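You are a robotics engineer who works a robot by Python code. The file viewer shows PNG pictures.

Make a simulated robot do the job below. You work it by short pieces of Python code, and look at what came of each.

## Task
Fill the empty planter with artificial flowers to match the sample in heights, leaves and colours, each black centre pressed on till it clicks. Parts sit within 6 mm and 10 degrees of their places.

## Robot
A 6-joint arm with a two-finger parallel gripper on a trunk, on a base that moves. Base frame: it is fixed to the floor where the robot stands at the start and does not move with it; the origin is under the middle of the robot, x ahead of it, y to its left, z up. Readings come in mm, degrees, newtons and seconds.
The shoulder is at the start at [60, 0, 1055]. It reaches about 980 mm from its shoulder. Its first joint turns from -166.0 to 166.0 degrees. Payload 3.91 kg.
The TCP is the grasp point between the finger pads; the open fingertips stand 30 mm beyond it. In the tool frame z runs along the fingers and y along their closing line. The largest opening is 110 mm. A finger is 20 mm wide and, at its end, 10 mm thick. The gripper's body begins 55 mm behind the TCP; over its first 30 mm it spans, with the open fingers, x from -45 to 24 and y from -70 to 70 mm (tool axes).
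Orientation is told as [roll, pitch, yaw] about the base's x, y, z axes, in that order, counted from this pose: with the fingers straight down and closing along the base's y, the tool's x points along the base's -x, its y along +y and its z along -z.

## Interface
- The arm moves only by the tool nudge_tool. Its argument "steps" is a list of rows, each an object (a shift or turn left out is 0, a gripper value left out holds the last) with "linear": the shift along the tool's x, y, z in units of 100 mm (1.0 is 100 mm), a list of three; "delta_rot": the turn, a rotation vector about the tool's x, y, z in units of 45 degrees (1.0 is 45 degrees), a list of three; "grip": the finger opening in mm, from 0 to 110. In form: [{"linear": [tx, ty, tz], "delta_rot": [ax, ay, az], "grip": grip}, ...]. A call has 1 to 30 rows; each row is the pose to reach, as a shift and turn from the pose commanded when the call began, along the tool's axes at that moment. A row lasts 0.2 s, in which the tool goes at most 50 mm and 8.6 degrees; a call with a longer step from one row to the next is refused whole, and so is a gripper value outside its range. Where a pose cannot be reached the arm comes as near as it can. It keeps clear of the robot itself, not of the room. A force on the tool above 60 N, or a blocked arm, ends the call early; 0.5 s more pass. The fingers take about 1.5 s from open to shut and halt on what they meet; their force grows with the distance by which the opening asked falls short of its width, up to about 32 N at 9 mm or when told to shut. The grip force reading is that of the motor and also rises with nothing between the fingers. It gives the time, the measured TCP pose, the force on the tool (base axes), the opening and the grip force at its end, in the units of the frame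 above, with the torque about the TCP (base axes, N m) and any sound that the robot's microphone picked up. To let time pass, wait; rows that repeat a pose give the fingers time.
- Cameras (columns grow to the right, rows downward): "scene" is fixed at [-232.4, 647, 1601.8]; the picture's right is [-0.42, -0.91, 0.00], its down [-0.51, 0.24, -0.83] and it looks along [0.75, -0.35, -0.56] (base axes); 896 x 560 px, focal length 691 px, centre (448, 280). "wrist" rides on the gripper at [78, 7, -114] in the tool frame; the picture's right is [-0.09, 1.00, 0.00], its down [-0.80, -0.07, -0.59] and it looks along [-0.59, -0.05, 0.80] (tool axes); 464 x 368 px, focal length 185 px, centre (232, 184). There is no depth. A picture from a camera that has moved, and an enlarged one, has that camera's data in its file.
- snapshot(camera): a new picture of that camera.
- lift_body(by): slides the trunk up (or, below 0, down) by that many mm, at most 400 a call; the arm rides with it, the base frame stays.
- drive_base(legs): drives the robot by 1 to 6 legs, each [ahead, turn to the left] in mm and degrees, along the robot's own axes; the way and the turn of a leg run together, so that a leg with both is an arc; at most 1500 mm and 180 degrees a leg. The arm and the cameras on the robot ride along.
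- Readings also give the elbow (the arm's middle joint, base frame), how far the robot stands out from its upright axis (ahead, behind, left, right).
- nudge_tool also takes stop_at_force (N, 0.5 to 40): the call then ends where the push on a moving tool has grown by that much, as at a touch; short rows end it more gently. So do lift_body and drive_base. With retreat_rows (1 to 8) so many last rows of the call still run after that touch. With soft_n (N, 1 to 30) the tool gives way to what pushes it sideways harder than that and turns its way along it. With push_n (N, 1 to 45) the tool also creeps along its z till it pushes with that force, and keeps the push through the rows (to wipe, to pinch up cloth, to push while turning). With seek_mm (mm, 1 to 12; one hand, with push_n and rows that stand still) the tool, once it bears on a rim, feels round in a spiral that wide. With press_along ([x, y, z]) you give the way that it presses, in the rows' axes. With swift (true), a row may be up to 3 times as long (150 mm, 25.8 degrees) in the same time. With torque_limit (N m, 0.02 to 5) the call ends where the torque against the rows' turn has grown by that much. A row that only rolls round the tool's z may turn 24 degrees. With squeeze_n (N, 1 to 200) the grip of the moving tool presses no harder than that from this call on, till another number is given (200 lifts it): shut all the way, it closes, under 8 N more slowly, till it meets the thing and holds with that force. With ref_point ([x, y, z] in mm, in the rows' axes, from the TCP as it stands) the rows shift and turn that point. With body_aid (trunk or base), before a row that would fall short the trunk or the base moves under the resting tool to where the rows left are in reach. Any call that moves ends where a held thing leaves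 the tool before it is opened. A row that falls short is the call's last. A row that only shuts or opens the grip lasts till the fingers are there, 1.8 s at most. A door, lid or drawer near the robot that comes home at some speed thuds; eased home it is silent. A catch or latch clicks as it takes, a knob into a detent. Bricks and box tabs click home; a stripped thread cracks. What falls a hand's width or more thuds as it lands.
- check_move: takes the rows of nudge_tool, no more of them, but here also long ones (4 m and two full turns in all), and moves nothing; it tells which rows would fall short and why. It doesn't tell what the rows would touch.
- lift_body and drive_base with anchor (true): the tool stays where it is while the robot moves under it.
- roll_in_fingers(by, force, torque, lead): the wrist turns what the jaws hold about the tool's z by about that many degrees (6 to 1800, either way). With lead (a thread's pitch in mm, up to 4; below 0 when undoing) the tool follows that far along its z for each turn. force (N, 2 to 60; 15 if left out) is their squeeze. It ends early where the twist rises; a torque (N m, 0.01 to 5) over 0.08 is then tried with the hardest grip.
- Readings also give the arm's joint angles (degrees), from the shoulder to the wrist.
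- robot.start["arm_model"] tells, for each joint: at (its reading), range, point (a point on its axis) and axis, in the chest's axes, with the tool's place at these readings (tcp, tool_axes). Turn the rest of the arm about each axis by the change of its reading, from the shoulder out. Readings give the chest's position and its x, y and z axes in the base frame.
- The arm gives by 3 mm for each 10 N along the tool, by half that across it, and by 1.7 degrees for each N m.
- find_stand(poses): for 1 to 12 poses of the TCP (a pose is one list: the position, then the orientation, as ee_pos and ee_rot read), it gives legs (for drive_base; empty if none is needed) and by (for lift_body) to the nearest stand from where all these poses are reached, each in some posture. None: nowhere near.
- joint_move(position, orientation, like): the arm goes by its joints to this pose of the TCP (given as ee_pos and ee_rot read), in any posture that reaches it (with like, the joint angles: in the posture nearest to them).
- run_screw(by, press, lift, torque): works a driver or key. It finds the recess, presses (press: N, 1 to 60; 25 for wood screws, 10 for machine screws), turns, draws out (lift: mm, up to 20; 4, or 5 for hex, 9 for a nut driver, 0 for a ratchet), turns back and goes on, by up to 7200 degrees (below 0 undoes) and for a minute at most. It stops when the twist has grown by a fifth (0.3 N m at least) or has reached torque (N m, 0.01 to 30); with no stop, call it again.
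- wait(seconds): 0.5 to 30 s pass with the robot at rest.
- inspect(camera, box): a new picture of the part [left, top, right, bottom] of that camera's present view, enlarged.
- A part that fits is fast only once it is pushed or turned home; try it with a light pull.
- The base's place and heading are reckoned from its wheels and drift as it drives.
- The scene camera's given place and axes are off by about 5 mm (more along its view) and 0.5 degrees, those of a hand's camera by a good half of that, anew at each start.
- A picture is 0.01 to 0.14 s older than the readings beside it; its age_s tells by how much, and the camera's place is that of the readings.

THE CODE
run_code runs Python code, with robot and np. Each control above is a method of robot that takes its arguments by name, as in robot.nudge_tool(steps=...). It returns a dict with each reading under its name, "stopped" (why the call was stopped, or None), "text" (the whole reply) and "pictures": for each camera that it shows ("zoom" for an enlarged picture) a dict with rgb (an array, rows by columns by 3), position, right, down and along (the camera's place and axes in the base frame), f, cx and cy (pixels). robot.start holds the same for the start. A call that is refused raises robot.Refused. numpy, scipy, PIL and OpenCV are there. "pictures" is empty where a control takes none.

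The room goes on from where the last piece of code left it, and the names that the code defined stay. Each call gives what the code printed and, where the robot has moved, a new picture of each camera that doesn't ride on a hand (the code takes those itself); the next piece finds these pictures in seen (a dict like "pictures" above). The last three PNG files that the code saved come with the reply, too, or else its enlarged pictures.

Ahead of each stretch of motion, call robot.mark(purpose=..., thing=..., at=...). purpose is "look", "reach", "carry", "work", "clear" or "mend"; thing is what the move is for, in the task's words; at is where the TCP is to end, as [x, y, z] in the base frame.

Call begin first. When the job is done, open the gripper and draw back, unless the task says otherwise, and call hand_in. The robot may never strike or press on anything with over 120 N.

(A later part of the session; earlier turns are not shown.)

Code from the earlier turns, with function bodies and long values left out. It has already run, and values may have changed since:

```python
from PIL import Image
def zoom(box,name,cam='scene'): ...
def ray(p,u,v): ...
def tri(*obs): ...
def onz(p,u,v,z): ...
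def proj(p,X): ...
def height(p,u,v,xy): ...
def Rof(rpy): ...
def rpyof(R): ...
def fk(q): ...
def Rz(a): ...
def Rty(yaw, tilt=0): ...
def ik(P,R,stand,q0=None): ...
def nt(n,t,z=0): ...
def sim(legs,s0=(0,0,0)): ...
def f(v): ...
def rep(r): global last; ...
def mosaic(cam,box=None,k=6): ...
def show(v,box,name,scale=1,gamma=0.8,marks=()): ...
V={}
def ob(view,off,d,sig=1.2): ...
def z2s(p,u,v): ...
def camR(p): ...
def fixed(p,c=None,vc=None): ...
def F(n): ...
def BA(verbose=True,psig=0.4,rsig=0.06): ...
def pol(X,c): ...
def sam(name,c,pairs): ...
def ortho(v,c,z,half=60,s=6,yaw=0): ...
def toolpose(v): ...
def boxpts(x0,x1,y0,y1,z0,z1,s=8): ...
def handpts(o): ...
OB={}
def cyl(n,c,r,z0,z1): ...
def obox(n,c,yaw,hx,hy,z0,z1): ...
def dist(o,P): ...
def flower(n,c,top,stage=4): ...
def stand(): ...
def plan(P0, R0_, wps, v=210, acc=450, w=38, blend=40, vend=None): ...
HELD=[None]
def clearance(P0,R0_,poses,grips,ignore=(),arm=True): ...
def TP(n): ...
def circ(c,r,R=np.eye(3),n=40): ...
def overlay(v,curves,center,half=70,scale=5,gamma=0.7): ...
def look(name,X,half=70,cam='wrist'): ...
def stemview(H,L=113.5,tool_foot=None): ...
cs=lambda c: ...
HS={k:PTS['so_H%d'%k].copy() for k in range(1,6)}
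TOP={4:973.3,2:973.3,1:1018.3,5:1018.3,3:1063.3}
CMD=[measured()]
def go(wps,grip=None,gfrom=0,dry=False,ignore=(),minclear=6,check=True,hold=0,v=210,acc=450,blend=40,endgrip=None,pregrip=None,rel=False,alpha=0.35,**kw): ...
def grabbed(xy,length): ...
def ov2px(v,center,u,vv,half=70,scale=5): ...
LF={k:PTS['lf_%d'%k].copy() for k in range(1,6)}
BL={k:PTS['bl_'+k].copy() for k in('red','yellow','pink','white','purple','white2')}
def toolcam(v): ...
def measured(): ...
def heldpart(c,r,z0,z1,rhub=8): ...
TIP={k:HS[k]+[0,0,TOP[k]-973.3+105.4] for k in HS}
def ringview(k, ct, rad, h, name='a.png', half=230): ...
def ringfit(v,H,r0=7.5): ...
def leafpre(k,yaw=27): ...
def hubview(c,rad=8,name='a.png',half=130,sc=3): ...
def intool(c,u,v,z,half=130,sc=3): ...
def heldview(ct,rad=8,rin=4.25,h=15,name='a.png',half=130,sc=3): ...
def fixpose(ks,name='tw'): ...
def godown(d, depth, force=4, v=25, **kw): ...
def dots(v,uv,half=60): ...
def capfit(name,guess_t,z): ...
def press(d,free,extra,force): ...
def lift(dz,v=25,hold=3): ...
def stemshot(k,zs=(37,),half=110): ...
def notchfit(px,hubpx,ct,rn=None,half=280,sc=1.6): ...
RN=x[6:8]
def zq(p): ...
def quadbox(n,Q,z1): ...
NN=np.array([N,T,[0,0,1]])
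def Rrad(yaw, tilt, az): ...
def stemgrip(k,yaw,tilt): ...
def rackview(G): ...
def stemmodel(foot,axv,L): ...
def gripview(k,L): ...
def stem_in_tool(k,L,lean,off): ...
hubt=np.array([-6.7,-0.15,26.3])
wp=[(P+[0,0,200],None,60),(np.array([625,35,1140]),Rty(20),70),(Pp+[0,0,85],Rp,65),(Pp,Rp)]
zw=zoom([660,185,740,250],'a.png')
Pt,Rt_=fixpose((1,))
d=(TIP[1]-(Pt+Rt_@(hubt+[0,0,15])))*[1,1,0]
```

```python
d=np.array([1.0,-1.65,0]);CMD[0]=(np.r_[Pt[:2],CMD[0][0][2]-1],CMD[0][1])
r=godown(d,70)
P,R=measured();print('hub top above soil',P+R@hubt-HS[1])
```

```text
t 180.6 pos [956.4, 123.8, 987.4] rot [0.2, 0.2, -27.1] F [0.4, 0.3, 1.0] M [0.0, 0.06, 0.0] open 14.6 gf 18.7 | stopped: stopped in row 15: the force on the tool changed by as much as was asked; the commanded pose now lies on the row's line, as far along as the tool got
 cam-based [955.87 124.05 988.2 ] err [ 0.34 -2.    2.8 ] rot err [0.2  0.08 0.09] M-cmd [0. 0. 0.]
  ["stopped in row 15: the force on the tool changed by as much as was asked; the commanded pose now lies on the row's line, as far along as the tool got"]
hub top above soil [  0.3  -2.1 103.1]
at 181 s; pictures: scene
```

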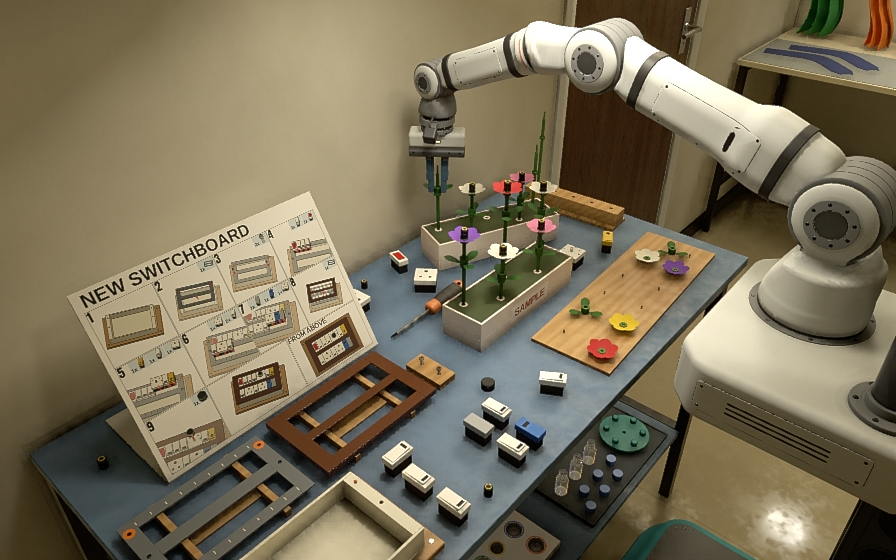

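```python
HELD[0]=None;flower('f1',HS[1],TOP[1],2);P,R=CMD[0]
robot.mark(purpose='clear',thing='leaves on the purple flower stem',at=(P+[0,0,75]).round().tolist())
r=go([],endgrip=19.5)
Pg,Rg=leafpre(5,24)
robot.mark(purpose='reach',thing='leaves for the middle-height white flower',at=Pg.round().tolist())
wp=[(P+[0,0,125],None,55),(np.array([850,-160,1085]),Rty(10),130),(Pg+[0,0,130],Rg,80),(Pg+[0,0,9],Rg)]
r=go(wp,ignore=('f1','L5'),hold=1,alpha=0.15,minclear=12)
w=hubview(LF[5])
```

```text
t 181.1 pos [956.6, 123.9, 987.3] rot [0.2, 0.2, -27.1] F [0.5, 0.7, 1.7] M [0.01, -0.01, 0.02] open 19.8 gf 0.1 | stopped: None
 cam-based [956.06 124.13 988.05] err [ 0.54 -1.93  0.15] rot err [0.18 0.08 0.09] M-cmd [ 0.54 -1.93  0.15]
  ['mean force: [0.06, -0.13, 1.01]']
rows 23 clear [('board', 20), ('Bwhite2', 23), ('f2:blossom', 23), ('Bpurple', 26), ('table', 30)] ik err 0.0 elbow 43..111 j6 -46..50
t 186.0 pos [736.3, -344.8, 852.4] rot [0.2, 0.2, 23.9] F [-0.6, -0.3, 0.4] M [-0.02, -0.01, 0.02] open 19.8 gf 0.1 | stopped: None
 cam-based [ 736.53 -345.25  853.  ] err [-0.03 -3.04 -0.69] rot err [ 0.1   0.22 -0.09] M-cmd [-0.03 -2.59 -0.59]
predicted in tool [-7.8  3.1 34.7]
at 186 s; pictures: scene, a.png
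```

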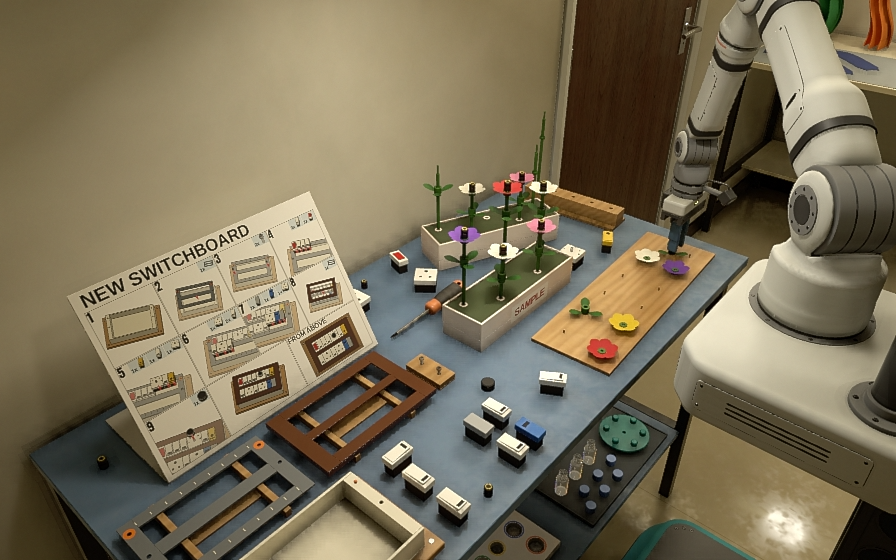

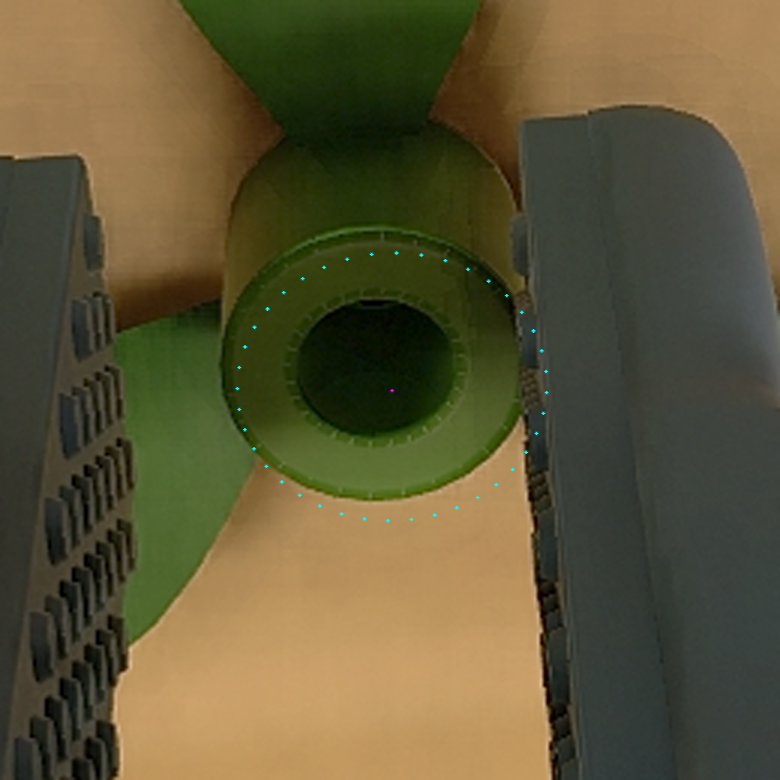

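```python
ht=intool(LF[5],376,368,34.8);print(ht)
P,R=CMD[0];CMD[0]=(np.r_[(LF[5]-R@ht)[:2],P[2]-0.4],R);P,R=CMD[0];hubt=np.array([-6.5,-0.15,26.6]);dd=R@(ht-hubt)
r=go([(P+dd*[1,1,0.2],None,0.8),(P+dd,None)],check=False,v=22,acc=90,hold=1,endgrip=0,squeeze_n=20,alpha=0.1)
heldview(hubt)
```

```text
[-6.5  2.4 34.8]
t 187.8 pos [735.2, -340.6, 846.0] rot [0.3, 0.2, 23.9] F [-0.1, 0.3, 0.2] M [0.01, 0.0, 0.03] open 14.6 gf 18.7 | stopped: None
 cam-based [ 735.8  -341.51  846.54] err [-0.71  0.57  1.54] rot err [ 0.1   0.15 -0.13] M-cmd [-0.64  0.51  1.39]
  ['mean force: [-0.32, 0.2, 0.73]']
at 188 s; pictures: scene, a.png
```

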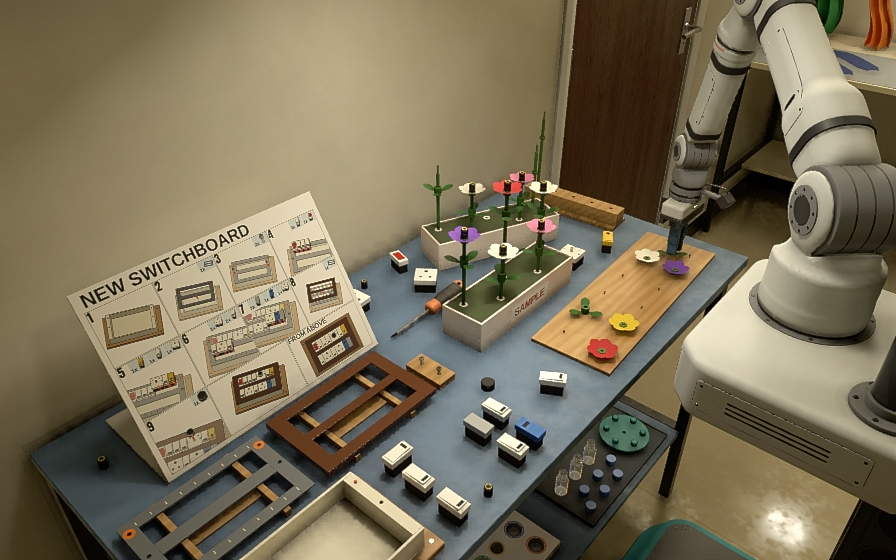

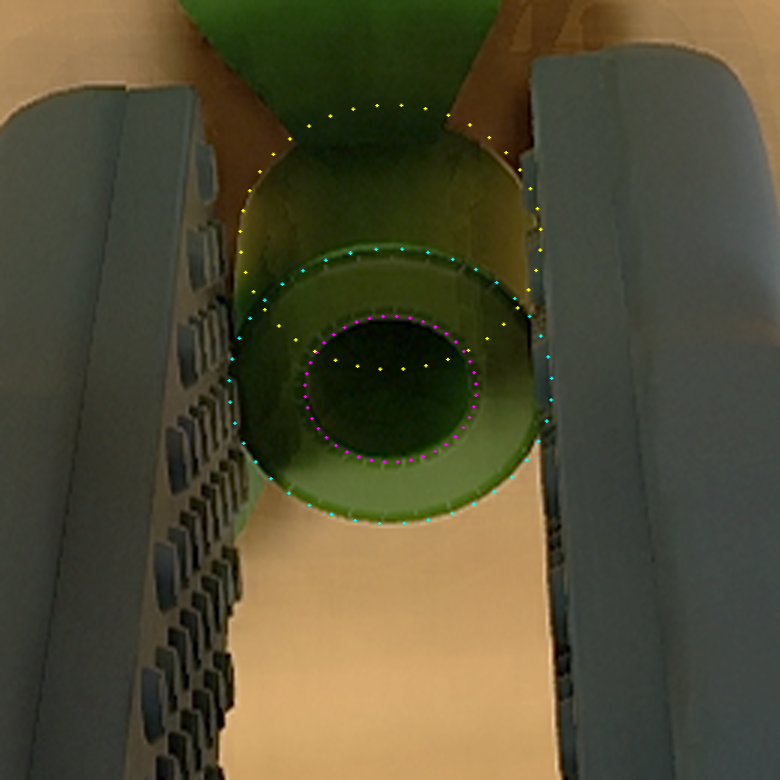

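```python
hubt=np.array([-6.45,-0.25,26.6]);HELD[0]=heldpart(hubt,37,1,15);del OB['L5']
P=CMD[0][0]
Rp=Rty(52.1);Pp=TIP[5]+[0,0,15+6]-Rp@hubt
robot.mark(purpose='carry',thing='leaves onto the middle-height white flower stem',at=(HS[5]+[0,0,102]-Rp@hubt).round().tolist())
clearance(Pp-[0,0,69],Rp,[(Pp-[0,0,69],Rp)],[19.5],ignore=('f5',))
wp=[(P+[0,0,140],None,110),(np.array([860,-225,1095]),Rty(42),110),(Pp+[0,0,48],Rp,38),(Pp,Rp)]
r=go(wp,ignore=('board','f5','Bwhite2','table'),hold=1,alpha=0.1,minclear=12)
bot=ringview(5,hubt,8,15)
Pt,Rt_=fixpose((5,3));d=(TIP[5]-(Pt+Rt_@(hubt+[0,0,15])))*[1,1,0];print('correction',np.round(d,2),'cmd',np.round(CMD[0][0]-Pt,2))
```

```text
rows 1 clear [('f4:blossom', 6), ('f4:cap', 28), ('f4:stem', 31), ('f4:tip', 32), ('f4:leaf', 40)] ik err 0.0 elbow 63..63 j6 -49..-49
rows 17 clear [('Bpurple', 15), ('f4:blossom', 62), ('f4:cap', 63), ('f4:tip', 65), ('f4:stem', 85)] ik err 0.0 elbow 61..110 j6 -49..-46
t 191.4 pos [965.7, -123.2, 1057.0] rot [-0.1, -0.1, 52.1] F [0.3, -0.2, -1.0] M [-0.01, 0.01, 0.03] open 14.5 gf 18.6 | stopped: None
 cam-based [ 966.   -123.   1057.18] err [-1.65 -0.93  0.35] rot err [-0.04 -0.18  0.02] M-cmd [-1.48 -0.83  0.32]
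bottom - tip [-1.5 -1.   6.4]
[([-1.0, -0.31], 45), None]
correction [ 0.3  0.5 -0. ] cmd [ 0.2  0.4 -0.1]
at 191 s; pictures: scene, a.png
```

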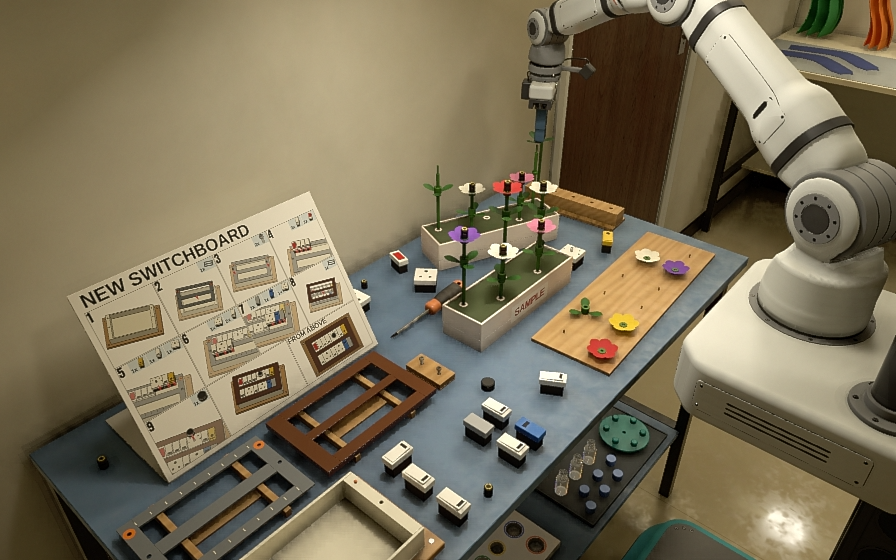

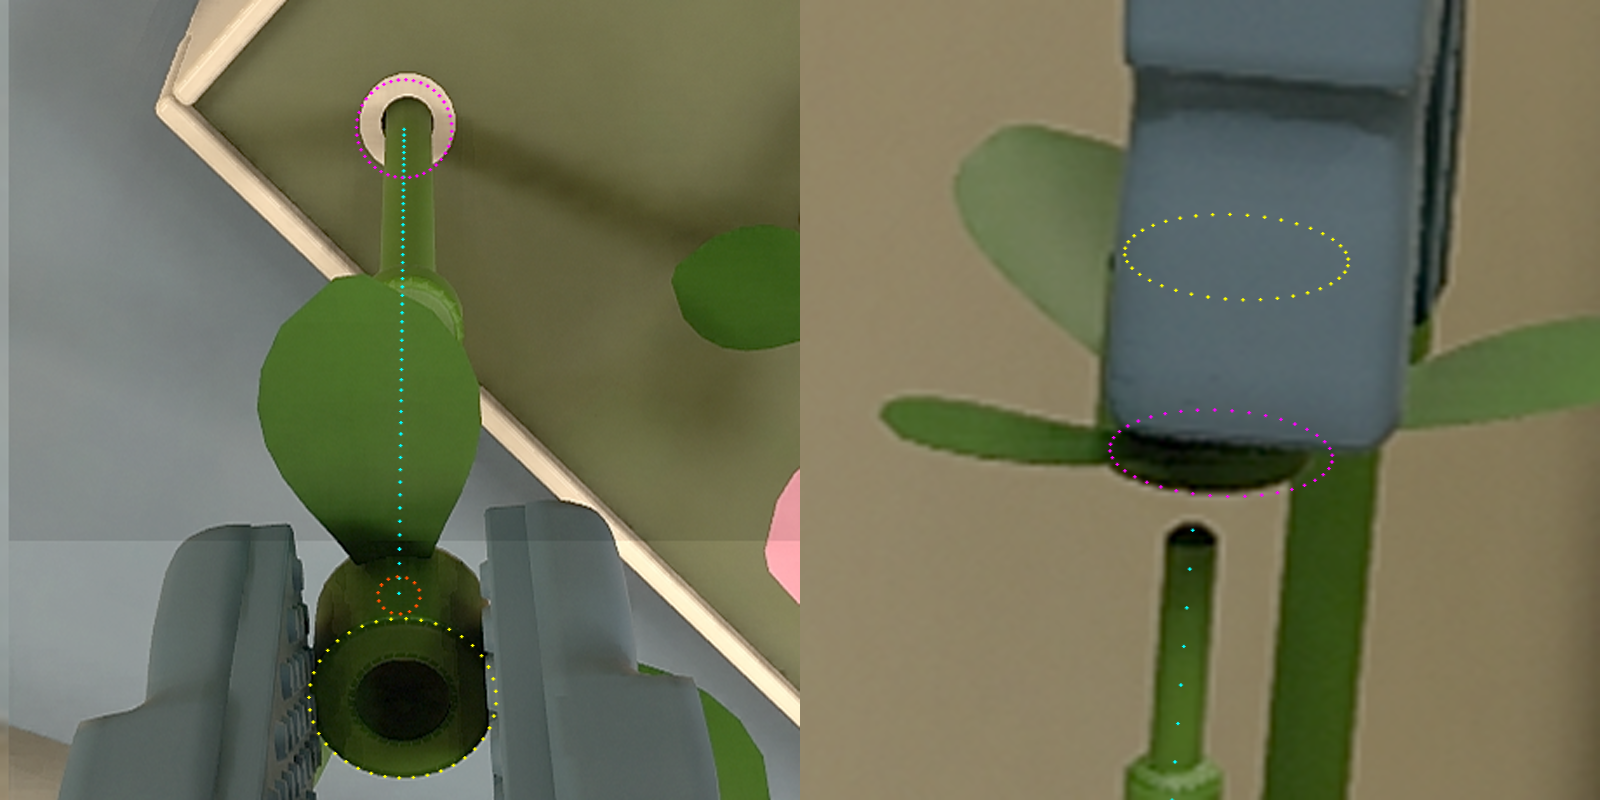

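```python
CMD[0]=(np.r_[Pt[:2],CMD[0][0][2]+0.5],CMD[0][1])
r=godown(d,71.5)
P,R=measured();print('hub top above soil',P+R@hubt-HS[5])
```

```text
t 194.8 pos [967.4, -122.6, 987.6] rot [-0.2, -0.2, 52.1] F [-1.4, -0.7, 4.0] M [0.0, 0.0, -0.02] open 14.5 gf 18.4 | stopped: None
 cam-based [ 966.84 -122.03  987.67] err [-0.67 -0.    1.81] rot err [-0.01 -0.26 -0.04] M-cmd [-0.67 -0.    1.81]
hub top above soil [ -0.7   0.  102.3]
at 195 s; pictures: scene
```

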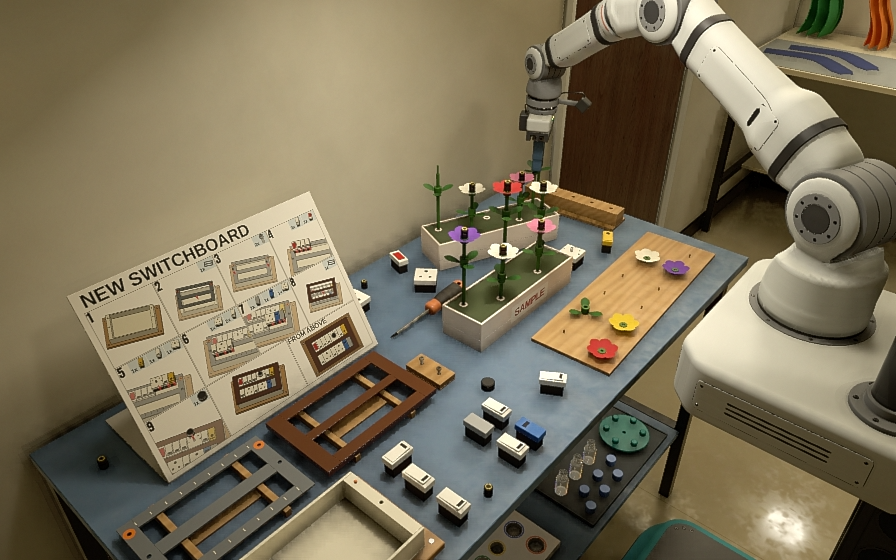

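```python
peg=onz(F('s1'),3150+684,1300+264,803.7);print('peg',peg,pol(peg,BL['white2']));cyl('peg',peg,2.5,803,812.5)
HELD[0]=None;flower('f5',HS[5],TOP[5],2);P,R=CMD[0]
for yw in (29,-31):
    Rg=Rty(yw);Pg=BL['white2']-Rg@[0,0,25];clearance(Pg,Rg,[(Pg,Rg),(Pg,Rg)],[64,50],ignore=('Bwhite2','board','table'))
```

```text
peg [ 747.8 -257.4  803.7] [14.9 49.3 -9.8]
rows 2 clear [('peg', 18), ('Bpurple', 30), ('ymod', 65), ('dimmer', 77), ('rack', 98)] ik err 0.0 elbow 111..111 j6 -42..-42
rows 2 clear [('Bpurple', 3), ('peg', 8), ('ymod', 26), ('dimmer', 74), ('rack', 116)] ik err 0.0 elbow 111..111 j6 18..18
at 195 s; pictures: none, as the robot has not moved
```

```python
robot.mark(purpose='clear',thing='leaves on the middle-height white flower stem',at=(P+[0,0,75]).round().tolist())
r=go([],endgrip=19.5)
Rg=Rty(29);Pg=BL['white2']-Rg@[0,0,26.8]
robot.mark(purpose='reach',thing='white blossom for the middle-height stem',at=Pg.round().tolist())
r=go([(P+[0,0,125],None,55),(Pg+[0,0,200],Rg,140),(Pg+[0,0,17],Rg)],ignore=('f5','Bwhite2'),hold=1,alpha=0.15,grip=64,gfrom=5,squeeze_n=200)
w=hubview(BL['white2'],7.5,half=280,sc=1.6)
```

```text
t 195.7 pos [967.1, -120.6, 985.5] rot [-0.1, -0.2, 52.1] F [-0.5, -0.7, 0.9] M [0.02, 0.0, -0.02] open 19.8 gf 0.2 | stopped: None
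 cam-based [ 966.61 -121.13  986.62] err [-0.9   0.89  0.76] rot err [ 0.09 -0.23  0.  ] M-cmd [-0.9   0.89  0.76]
  ['mean force: [-0.29, 0.12, 2.58]']
rows 18 clear [('f4:blossom', 23), ('board', 24), ('peg', 29), ('Bpurple', 33), ('table', 33)] ik err 0.0 elbow 62..115 j6 -49..-42
t 199.4 pos [737.1, -268.1, 856.2] rot [-0.1, -0.1, 29.1] F [0.3, 0.5, -0.4] M [0.0, 0.0, -0.03] open 64.3 gf 0.1 | stopped: None
 cam-based [ 737.28 -268.18  857.08] err [-0.8   0.46 -0.23] rot err [-0.06 -0.11  0.08] M-cmd [-0.7   0.38 -0.21]
predicted in tool [-0.3 -0.6 43.9]
at 199 s; pictures: scene, a.png
```

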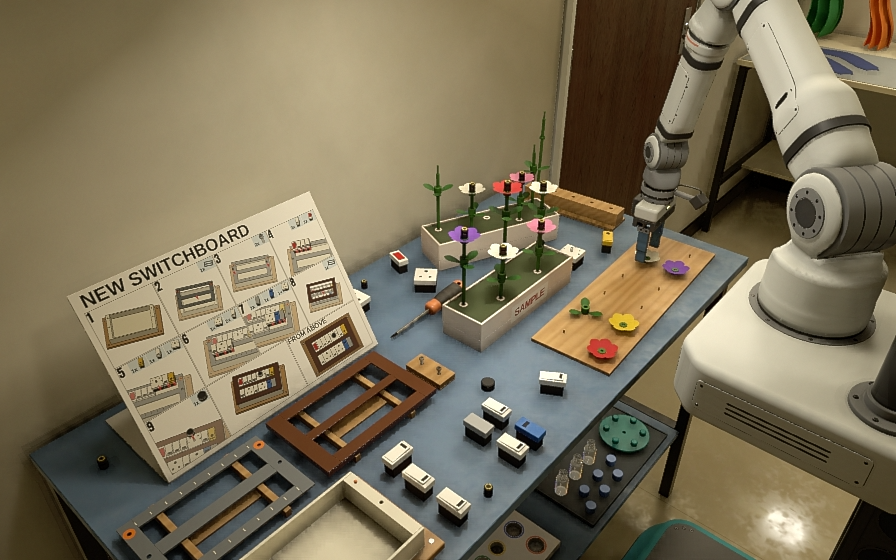

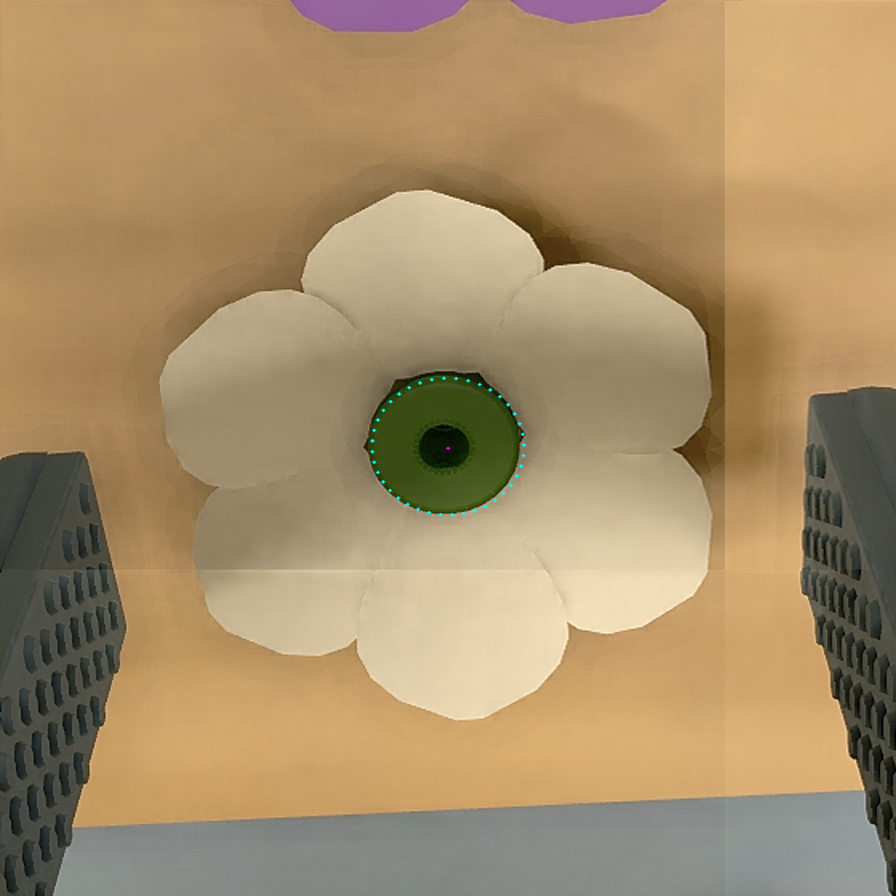

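```python
ht=intool(BL['white2'],444,446,43.8,280,1.6);print(ht)
P,R=CMD[0];CMD[0]=(np.r_[0.5*(P[:2]+(BL['white2']-R@ht)[:2]),P[2]],R);P,R=CMD[0]
blt=np.array([-0.2,-0.15,26.9])
r=go([(P+R@(ht-blt),None)],check=False,v=50,acc=200,hold=1,endgrip=0,squeeze_n=10,alpha=0.1)
heldview(blt,7.5,2.4,10,half=280,sc=1.6)
```

```text
[-0.  -1.  43.8]
t 202.0 pos [737.5, -268.0, 840.0] rot [-0.1, -0.1, 29.1] F [-0.1, 0.4, 1.4] M [-0.03, -0.01, 0.0] open 49.1 gf 9.3 | stopped: None
 cam-based [ 737.29 -268.95  840.15] err [-0.72  0.03 -0.23] rot err [-0.07 -0.03  0.11] M-cmd [-0.65  0.03 -0.21]
  ['mean force: [0.0, 0.15, 0.35]']
at 202 s; pictures: scene, a.png
```

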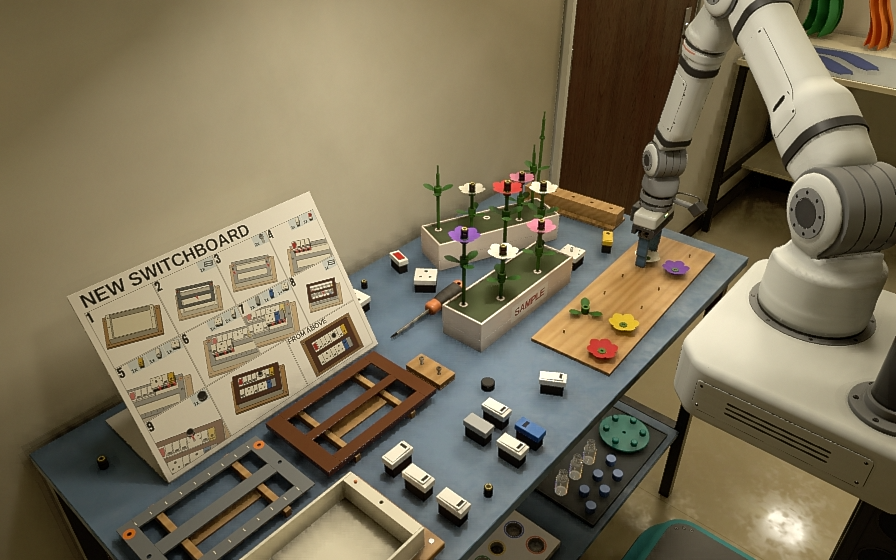

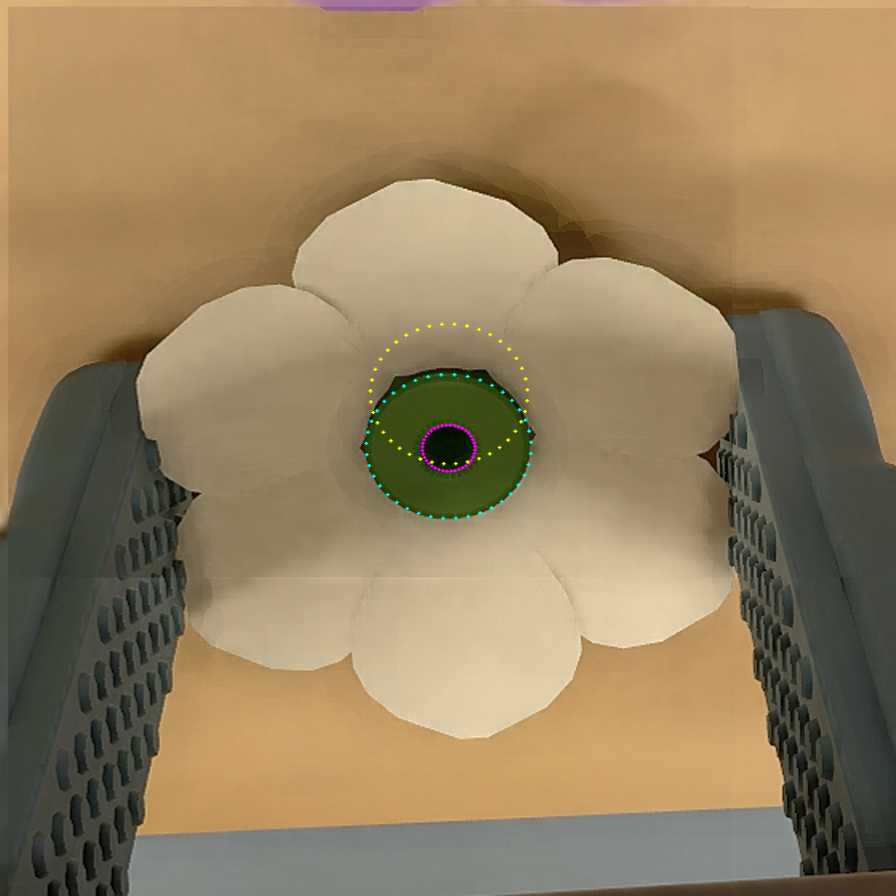

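```python
x=notchfit([(297,288),(558,265),(699,455),(580,636),(352,653),(200,494)],(448,448),blt,RN)
blt=np.array([-0.1,-0.2,26.9]);HELD[0]=heldpart(blt,29,-6,10);del OB['Bwhite2']
P=CMD[0][0]
Rp=Rty(-8.2);Pp=TIP[5]+[0,0,10+4]-Rp@blt
robot.mark(purpose='carry',thing='white blossom onto the middle-height stem',at=(HS[5]+[0,0,141.4]-Rp@blt).round().tolist())
clearance(Pp-[0,0,24],Rp,[(Pp-[0,0,24],Rp)],[60],ignore=('f5',))
r=go([(P+[0,0,140],None,110),(np.array([860,-190,1095]),Rty(5),100),(Pp+[0,0,48],Rp,38),(Pp,Rp)],ignore=('board','f5','peg'),hold=1,alpha=0.1)
bot=ringview(5,blt,7.5,10)
Pt,Rt_=fixpose((5,));d=(TIP[5]-(Pt+Rt_@(blt+[0,0,10])))*[1,1,0];print('correction',np.round(d,2),'cmd',np.round(CMD[0][0]-Pt,2))
```

```text
[-0.6, -0.28, 27.65, 0.32, 0.83, -0.06] rms 0.87
rows 1 clear [('f4:blossom', 34), ('f4:cap', 42), ('f4:tip', 45), ('f4:stem', 59), ('f4:leaf', 77)] ik err 0.0 elbow 62..62 j6 12..12
rows 16 clear [('Bpurple', 9), ('table', 12), ('ymod', 45), ('f4:blossom', 58), ('f4:cap', 60)] ik err 0.0 elbow 60..114 j6 -42..12
t 205.5 pos [970.5, -117.5, 1048.4] rot [-0.1, -0.1, -7.9] F [1.2, -0.5, -0.9] M [0.03, 0.01, 0.0] open 49.1 gf 9.1 | stopped: None
 cam-based [ 970.54 -117.66 1049.38] err [-1.2  -0.74 -0.75] rot err [-0.15 -0.09  0.32] M-cmd [-0.97 -0.57 -0.6 ]
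bottom - tip [-1.1 -0.8  3.2]
[([-1.19, -1.84], 45)]
correction [-0.1 -0.9 -0. ] cmd [-0.2 -1.1  0.2]
at 206 s; pictures: scene, a.png
```

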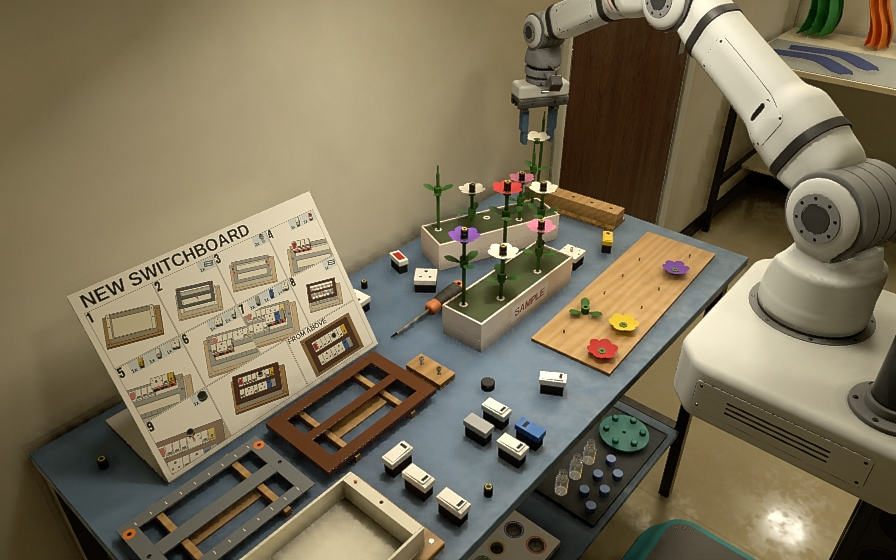

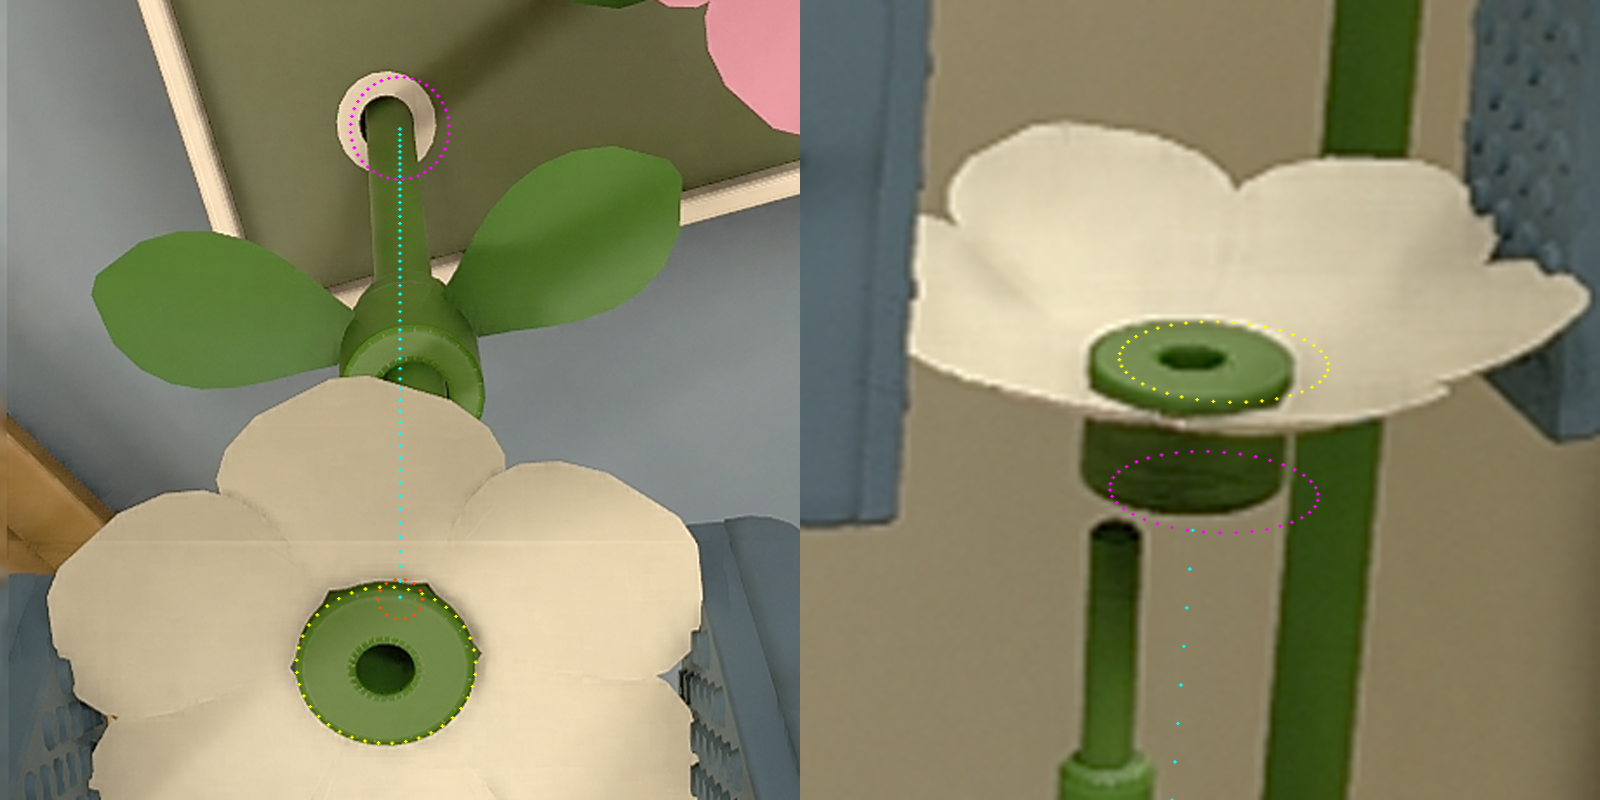

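```python
lean=np.array([3.0,4.65,0]);CMD[0]=(np.r_[Pt[:2],CMD[0][0][2]],CMD[0][1]);P,R=CMD[0]
d1=np.array([2.8,3.8,0])
r=go([(P+d1+[0,0,-0.5],None,1.5),(P+d1+[0,0,-10],None)],check=False,v=15,acc=100,stop_at_force=2.5,alpha=0)
heldview(blt,7.5,2.4,10,half=280,sc=1.6)
```

```text
t 207.0 pos [974.0, -113.7, 1039.8] rot [-0.2, 0.0, -8.4] F [-0.1, 0.2, -0.3] M [-0.01, -0.02, -0.01] open 49.1 gf 8.9 | stopped: None
 cam-based [ 973.44 -114.18 1040.39] err [-1.12 -2.02  0.42] rot err [-0.14  0.01 -0.2 ] M-cmd [-1.11 -2.02  0.4 ]
at 207 s; pictures: scene, a.png
```

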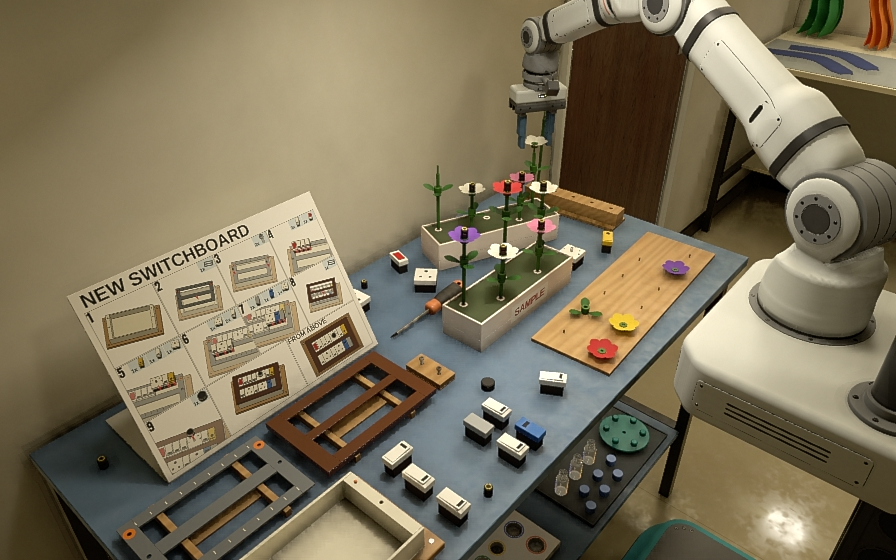

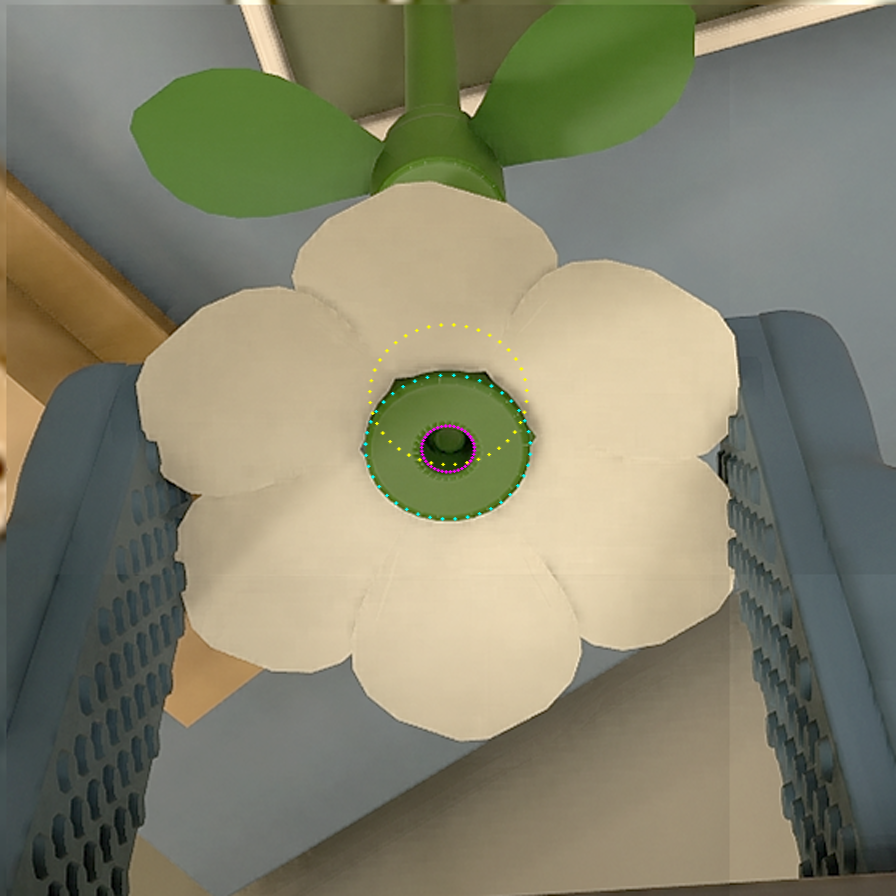

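```python
P,R=CMD[0];d2=-d1+np.array([-0.1,-0.9,0])
r=go([(P+d2+[0,0,-8],None,2),(P+d2+[0,0,-14.5],None)],check=False,v=15,acc=100,stop_at_force=2.5,alpha=0)
M=measured();CMD[0]=(np.r_[(P+d2)[:2],M[0][2]-0.3*r['force'][2]],R);print('hub top above soil',M[0]+M[1]@blt-HS[5])
bot=ringview(5,blt,7.5,10)
Pt,Rt_=fixpose((5,));print(Pt+Rt_@blt-HS[5])
```

```text
t 209.0 pos [971.4, -117.8, 1027.9] rot [-0.2, -0.1, -8.4] F [0.0, -0.4, 1.1] M [0.0, 0.02, -0.02] open 49.1 gf 8.9 | stopped: stopped in row 7: the force on the tool changed by as much as was asked; the commanded pose now lies on the row's line, as far along as the tool got
 cam-based [ 971.23 -117.9  1027.92] err [-0.43 -1.03  2.44] rot err [-0.1  -0.07 -0.26] M-cmd [0. 0. 0.]
  ["stopped in row 7: the force on the tool changed by as much as was asked; the commanded pose now lies on the row's line, as far along as the tool got"]
hub top above soil [ -0.5  -1.  142.2]
bottom - tip [ -0.5  -1.1 -18.2]
[([-0.54, -0.82], 47)]
[ -0.1  -0.3 141.8]
at 209 s; pictures: scene, a.png
```

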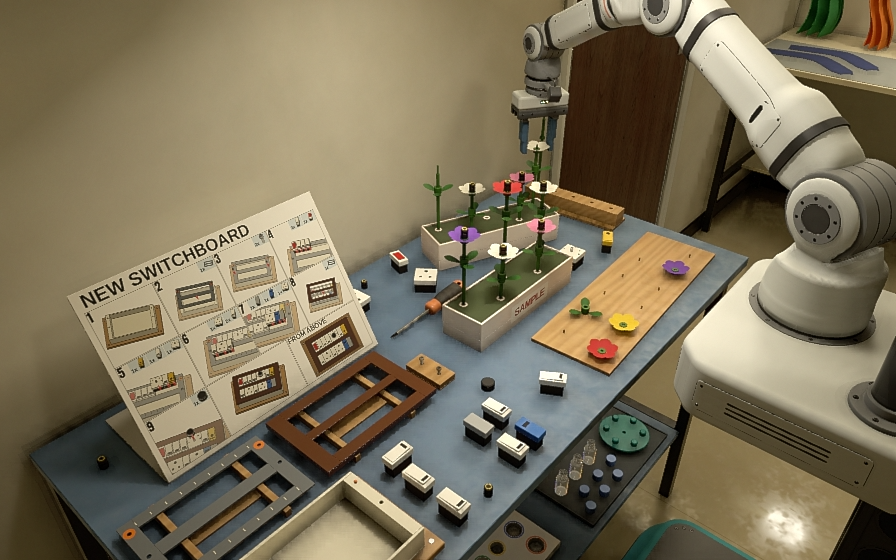

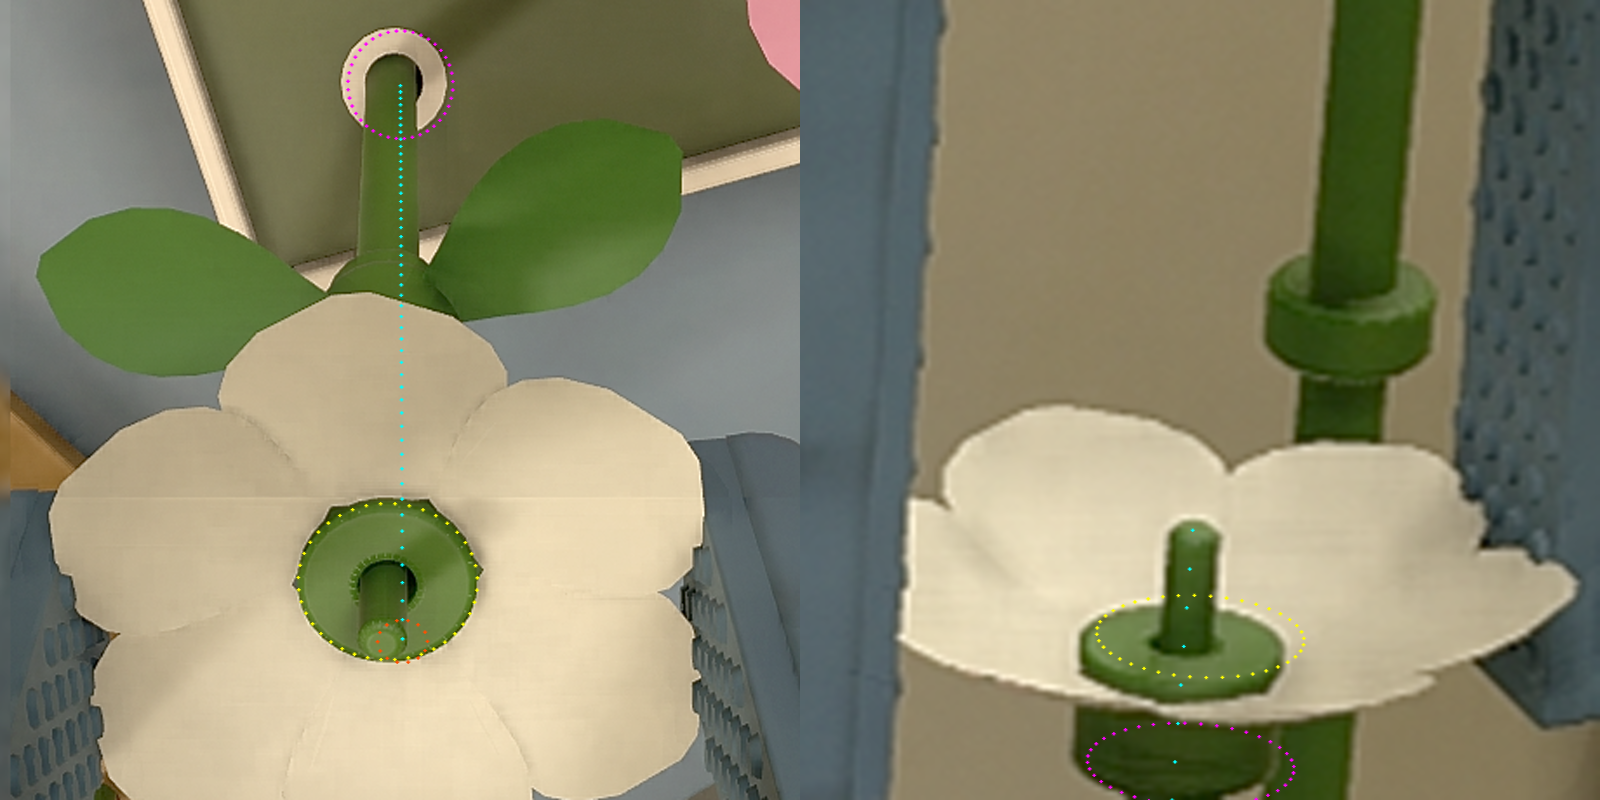

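```python
HELD[0]=None;flower('f5',HS[5],TOP[5],3);CMD[0]=(np.r_[Pt[:2],CMD[0][0][2]-0.5],CMD[0][1]);P,R=CMD[0]
robot.mark(purpose='clear',thing='white blossom on the middle-height stem',at=(P+[0,0,50]).round().tolist())
r=go([],endgrip=64)
Rg=Rty(-1.5);Pg=BL['purple']-Rg@[0,0,26.8]
robot.mark(purpose='reach',thing='purple blossom',at=Pg.round().tolist())
r=go([(P+[0,0,58],None,28),(Pg+[0,0,200],Rg,150),(Pg+[0,0,17],Rg)],ignore=('f5','Bpurple'),hold=1,alpha=0.15,squeeze_n=200)
w=hubview(BL['purple'],7.5,half=280,sc=1.6)
def uprights(ks=(1,2,3,4,5),name='b.png'):
    s=look('ts',[HS[k]+[0,0,TOP[k]-859+z] for k in ks for z in(-65,0)],cam='scene')
    Image.fromarray(np.hstack([overlay(s,[[TIP[k]+[0,0,z] for z in range(-70,1,5)],circ(np.r_[HS[k][:2],TOP[k]],4.1,n=20)],TIP[k]-[0,0,22],half=105,scale=1.8) for k in ks])).save(name)
uprights((1,2,4,5))
```

```text
t 209.7 pos [971.6, -117.7, 1027.5] rot [-0.2, -0.1, -8.4] F [0.4, 0.3, 0.4] M [0.0, 0.03, 0.01] open 64.3 gf 0.1 | stopped: None
 cam-based [ 971.46 -117.86 1027.51] err [-0.16 -0.7   0.42] rot err [-0.11 -0.06 -0.26] M-cmd [-0.16 -0.7   0.42]
  ['mean force: [0.11, 0.07, 0.37]']
rows 18 clear [('board', 24), ('table', 33), ('f4:blossom', 38), ('f4:cap', 44), ('f4:tip', 47)] ik err 0.0 elbow 61..124 j6 -17..12
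t 213.5 pos [676.8, -294.0, 857.5] rot [-0.1, 0.0, -1.6] F [0.0, 0.2, 0.1] M [-0.02, -0.04, -0.02] open 64.3 gf 0.0 | stopped: None
 cam-based [ 676.65 -293.54  857.5 ] err [0.44 0.19 0.22] rot err [-0.12  0.11 -0.17] M-cmd [-2.07 -1.98 -0.81]
predicted in tool [ 0.2 -0.5 43.6]
at 214 s; pictures: scene, a.png, b.png
```

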